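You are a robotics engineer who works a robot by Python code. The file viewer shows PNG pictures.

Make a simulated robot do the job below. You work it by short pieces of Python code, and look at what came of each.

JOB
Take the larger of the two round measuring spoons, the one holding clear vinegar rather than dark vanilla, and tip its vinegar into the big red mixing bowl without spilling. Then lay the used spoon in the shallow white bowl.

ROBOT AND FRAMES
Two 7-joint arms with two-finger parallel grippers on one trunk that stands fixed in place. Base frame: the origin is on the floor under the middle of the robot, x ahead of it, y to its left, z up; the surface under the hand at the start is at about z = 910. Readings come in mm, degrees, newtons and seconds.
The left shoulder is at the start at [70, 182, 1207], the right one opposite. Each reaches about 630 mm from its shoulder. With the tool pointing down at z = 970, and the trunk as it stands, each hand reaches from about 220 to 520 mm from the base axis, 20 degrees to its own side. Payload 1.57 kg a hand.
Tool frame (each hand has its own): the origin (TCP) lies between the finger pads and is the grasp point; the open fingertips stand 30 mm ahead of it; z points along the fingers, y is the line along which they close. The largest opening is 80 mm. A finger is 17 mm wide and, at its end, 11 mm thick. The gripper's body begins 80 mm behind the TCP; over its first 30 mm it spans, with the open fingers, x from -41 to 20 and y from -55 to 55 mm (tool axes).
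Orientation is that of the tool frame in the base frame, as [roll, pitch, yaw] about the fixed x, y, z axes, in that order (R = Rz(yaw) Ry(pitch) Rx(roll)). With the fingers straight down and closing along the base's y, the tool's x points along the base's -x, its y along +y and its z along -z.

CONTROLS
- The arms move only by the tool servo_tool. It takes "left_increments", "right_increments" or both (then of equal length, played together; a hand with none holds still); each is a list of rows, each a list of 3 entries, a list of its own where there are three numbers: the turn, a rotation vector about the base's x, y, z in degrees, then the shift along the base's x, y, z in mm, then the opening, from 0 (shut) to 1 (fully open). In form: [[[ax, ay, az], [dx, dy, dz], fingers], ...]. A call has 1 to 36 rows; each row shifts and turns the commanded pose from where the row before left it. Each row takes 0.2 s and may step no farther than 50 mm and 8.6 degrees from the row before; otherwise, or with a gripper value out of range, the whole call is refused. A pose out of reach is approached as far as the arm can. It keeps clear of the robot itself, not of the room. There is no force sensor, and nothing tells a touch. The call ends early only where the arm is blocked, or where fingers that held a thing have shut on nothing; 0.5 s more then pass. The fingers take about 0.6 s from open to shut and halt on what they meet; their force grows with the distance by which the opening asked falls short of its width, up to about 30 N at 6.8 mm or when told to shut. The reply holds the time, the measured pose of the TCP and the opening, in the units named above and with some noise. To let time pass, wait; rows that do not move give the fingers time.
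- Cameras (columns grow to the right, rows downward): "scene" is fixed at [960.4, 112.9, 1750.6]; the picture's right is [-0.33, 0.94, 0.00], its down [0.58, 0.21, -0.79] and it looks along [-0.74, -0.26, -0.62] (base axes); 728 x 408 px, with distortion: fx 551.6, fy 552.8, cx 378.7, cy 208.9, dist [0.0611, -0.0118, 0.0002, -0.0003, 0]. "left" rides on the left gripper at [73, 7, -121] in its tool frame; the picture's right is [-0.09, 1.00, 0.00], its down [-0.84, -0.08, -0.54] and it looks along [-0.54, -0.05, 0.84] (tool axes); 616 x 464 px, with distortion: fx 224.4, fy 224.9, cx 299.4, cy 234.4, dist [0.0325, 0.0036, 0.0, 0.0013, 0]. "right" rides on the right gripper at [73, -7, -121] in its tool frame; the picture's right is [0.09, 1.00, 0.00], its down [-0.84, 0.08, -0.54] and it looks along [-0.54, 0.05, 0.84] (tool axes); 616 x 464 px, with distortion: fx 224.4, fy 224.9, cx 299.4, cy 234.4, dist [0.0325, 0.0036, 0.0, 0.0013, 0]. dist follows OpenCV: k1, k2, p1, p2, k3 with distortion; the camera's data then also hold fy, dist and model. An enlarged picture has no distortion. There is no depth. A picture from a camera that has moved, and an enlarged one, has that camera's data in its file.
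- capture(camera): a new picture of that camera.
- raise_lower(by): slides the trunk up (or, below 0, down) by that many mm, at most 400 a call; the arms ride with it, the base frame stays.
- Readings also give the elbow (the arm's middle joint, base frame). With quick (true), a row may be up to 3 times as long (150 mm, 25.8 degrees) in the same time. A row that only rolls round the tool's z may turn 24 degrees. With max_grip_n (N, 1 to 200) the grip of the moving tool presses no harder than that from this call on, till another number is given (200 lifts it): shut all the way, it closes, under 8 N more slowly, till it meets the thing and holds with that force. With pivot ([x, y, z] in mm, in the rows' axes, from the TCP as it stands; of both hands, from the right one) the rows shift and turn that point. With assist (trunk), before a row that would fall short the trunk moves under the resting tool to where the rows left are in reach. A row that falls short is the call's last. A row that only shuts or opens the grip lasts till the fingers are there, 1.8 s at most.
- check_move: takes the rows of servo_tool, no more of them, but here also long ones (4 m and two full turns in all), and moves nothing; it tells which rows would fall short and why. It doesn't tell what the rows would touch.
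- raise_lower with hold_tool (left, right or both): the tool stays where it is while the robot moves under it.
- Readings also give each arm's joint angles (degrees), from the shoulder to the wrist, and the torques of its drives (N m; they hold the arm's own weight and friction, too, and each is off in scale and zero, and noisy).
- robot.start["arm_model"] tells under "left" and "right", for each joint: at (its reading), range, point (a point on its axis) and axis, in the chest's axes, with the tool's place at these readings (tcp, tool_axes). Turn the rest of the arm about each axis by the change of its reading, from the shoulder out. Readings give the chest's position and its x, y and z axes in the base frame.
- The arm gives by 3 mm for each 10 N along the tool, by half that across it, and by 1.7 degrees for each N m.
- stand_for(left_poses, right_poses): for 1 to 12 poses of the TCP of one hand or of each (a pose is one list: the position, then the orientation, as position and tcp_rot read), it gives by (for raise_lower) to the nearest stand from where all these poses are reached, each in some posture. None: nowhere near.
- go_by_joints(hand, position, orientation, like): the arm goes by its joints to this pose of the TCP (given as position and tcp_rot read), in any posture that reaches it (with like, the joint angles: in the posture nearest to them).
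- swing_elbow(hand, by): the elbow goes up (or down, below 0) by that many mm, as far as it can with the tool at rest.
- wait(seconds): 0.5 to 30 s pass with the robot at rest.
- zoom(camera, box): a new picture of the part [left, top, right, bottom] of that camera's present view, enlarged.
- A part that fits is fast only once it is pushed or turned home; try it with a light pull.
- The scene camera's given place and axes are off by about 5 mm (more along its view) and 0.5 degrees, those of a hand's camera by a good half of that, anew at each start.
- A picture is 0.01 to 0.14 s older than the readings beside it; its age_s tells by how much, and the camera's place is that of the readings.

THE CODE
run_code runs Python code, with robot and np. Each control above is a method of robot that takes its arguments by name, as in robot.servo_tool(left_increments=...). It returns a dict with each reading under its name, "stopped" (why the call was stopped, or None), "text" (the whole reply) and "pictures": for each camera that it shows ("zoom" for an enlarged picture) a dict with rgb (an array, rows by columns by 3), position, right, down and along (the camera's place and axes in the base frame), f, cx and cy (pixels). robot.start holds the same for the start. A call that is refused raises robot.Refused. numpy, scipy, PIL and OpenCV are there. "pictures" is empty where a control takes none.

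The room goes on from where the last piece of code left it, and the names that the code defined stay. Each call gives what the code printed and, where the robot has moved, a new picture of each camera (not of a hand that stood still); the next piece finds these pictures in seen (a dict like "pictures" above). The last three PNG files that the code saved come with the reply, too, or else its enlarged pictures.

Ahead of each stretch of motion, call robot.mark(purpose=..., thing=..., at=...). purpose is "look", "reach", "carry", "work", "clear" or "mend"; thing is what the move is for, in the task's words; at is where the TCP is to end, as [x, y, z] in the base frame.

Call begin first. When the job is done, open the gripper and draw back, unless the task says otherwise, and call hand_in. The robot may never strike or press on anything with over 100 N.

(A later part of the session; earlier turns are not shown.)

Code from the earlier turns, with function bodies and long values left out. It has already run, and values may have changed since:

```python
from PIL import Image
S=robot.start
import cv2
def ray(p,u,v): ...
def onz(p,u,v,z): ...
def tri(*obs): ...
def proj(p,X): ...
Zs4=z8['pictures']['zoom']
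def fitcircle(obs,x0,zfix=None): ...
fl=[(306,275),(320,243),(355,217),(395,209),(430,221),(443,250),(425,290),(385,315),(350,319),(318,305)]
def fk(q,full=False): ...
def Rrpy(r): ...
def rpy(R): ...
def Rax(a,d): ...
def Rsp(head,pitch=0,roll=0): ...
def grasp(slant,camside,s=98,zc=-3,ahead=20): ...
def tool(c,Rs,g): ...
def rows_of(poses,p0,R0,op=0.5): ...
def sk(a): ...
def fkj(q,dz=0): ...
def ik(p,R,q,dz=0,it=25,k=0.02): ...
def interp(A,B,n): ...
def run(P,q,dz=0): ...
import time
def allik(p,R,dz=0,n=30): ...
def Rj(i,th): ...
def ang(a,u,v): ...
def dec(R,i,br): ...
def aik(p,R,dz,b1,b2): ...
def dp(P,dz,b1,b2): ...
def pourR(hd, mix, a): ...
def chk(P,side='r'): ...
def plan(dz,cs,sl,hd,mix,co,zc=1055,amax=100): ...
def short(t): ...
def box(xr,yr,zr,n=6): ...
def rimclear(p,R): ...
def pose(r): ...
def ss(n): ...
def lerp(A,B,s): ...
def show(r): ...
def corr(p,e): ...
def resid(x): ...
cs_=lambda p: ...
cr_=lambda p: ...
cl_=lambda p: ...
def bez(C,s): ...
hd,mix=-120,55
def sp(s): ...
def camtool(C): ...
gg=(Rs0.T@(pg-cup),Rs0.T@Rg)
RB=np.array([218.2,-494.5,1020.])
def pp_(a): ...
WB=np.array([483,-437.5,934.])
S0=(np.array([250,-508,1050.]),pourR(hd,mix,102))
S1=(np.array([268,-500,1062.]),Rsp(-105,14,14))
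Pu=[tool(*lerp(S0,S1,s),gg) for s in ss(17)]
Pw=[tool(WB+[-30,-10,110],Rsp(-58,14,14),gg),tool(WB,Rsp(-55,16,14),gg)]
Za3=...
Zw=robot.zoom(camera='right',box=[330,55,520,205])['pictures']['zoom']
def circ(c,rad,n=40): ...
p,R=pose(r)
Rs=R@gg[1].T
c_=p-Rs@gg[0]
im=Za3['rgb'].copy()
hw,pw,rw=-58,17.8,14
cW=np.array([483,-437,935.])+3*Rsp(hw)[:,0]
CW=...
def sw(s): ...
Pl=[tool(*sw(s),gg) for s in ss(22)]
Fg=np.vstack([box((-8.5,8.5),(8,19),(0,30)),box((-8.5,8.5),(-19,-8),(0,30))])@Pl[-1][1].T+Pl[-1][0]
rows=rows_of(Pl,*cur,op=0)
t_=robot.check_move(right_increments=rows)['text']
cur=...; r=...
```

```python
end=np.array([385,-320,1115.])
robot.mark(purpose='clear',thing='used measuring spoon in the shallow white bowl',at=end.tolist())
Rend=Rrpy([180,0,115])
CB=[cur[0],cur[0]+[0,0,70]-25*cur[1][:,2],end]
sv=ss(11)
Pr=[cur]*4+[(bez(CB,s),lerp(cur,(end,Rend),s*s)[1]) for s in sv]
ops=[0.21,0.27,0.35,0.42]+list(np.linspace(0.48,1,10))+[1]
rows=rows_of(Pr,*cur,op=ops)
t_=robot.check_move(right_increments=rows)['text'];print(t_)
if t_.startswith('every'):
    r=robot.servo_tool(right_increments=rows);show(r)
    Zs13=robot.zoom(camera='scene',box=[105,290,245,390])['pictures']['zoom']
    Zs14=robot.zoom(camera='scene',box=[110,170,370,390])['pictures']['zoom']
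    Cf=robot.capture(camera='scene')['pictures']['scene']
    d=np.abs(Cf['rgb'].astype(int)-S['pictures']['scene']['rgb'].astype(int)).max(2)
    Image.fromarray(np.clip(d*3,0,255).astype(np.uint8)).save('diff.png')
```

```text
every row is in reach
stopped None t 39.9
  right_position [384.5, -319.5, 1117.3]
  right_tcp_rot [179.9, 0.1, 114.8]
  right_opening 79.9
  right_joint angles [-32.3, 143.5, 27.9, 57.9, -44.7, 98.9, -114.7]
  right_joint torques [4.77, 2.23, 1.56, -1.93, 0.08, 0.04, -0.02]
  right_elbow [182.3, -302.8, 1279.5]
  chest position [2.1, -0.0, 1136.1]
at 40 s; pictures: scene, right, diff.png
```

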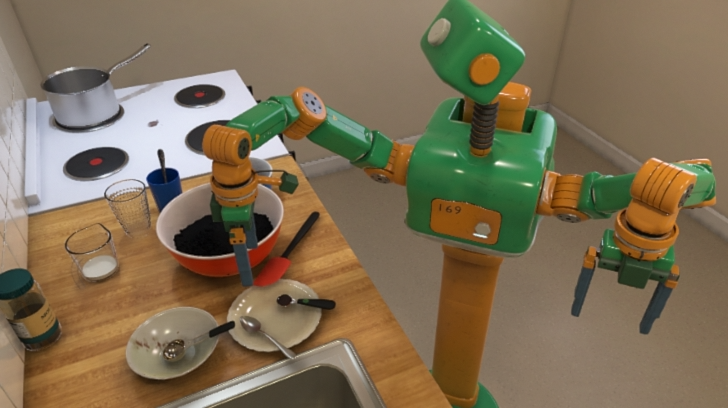

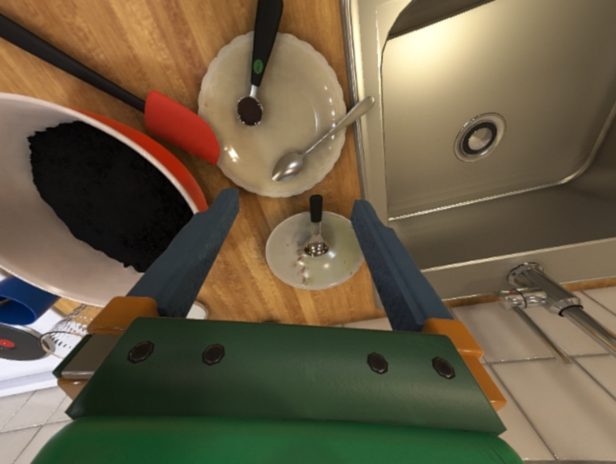

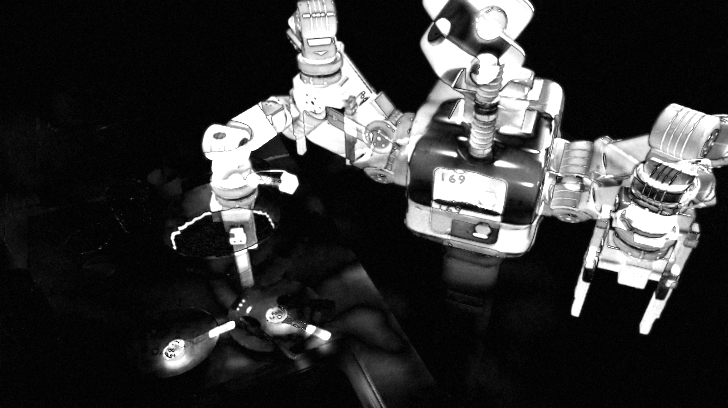

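```python
time.sleep(2)
Zs15=robot.zoom(camera='scene',box=[105,290,245,390])['pictures']['zoom']
print((np.abs(Zs15['rgb'].astype(int)-Zs13['rgb'].astype(int)).max(2)>40).sum())
robot.zoom(camera='scene',box=[110,170,370,390])
robot.zoom(camera='right',box=[170,140,390,320]);
```

```text
0
at 40 s; pictures: 133_zoom.png, 134_zoom.png, 135_zoom.png
```

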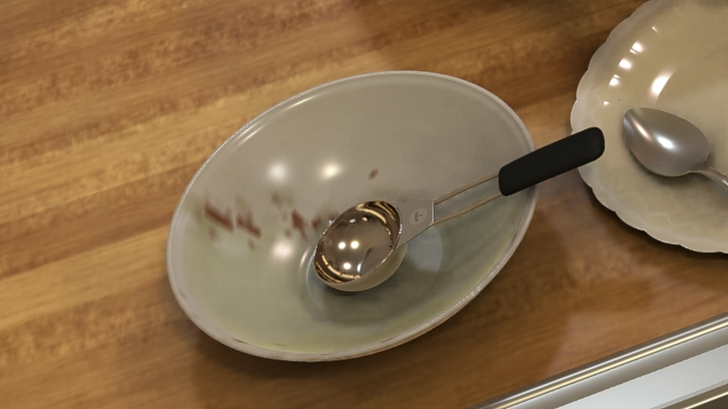

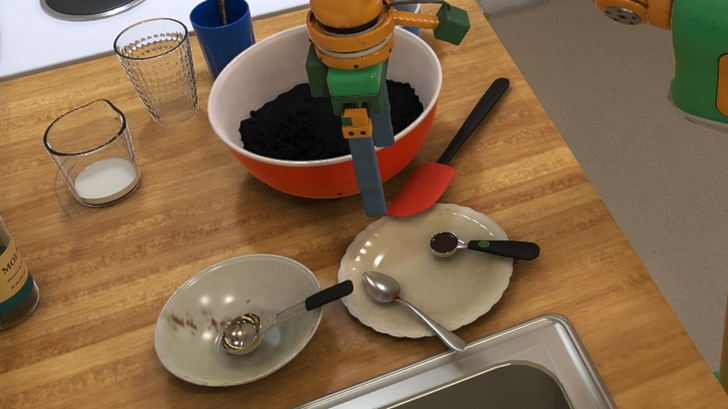

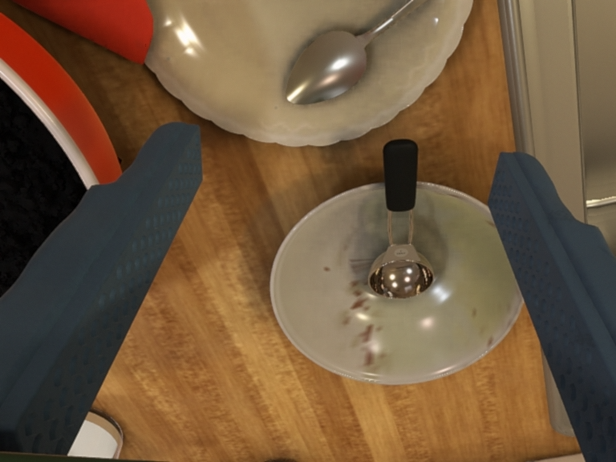

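```python
robot.zoom(camera='right',box=[190,30,360,200])
robot.zoom(camera='right',box=[280,100,360,170])
robot.zoom(camera='scene',box=[220,265,350,365]);
```

```text
at 40 s; pictures: 136_zoom.png, 137_zoom.png, 138_zoom.png
```

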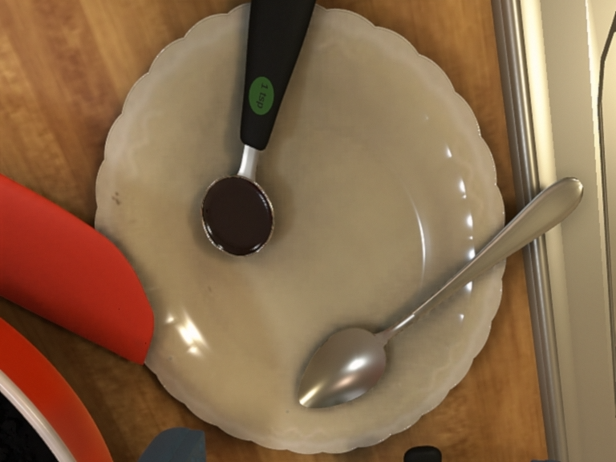

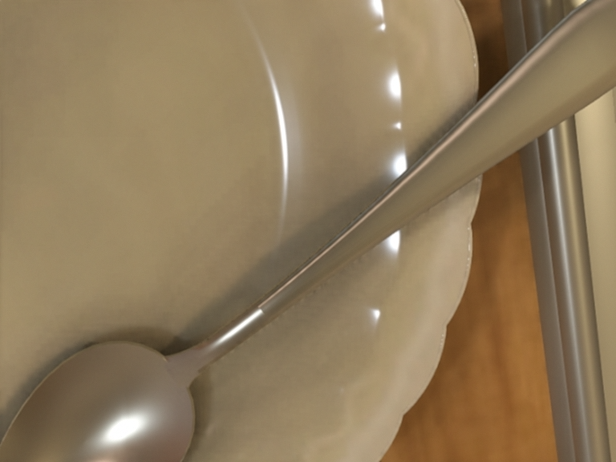

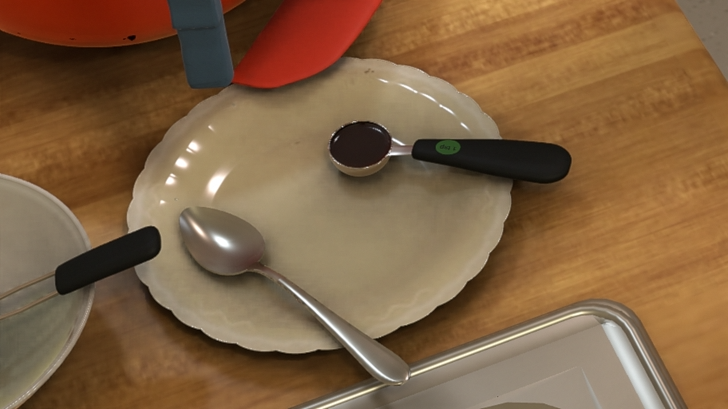

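Request:
hand_in()

```text
Handed in.
```

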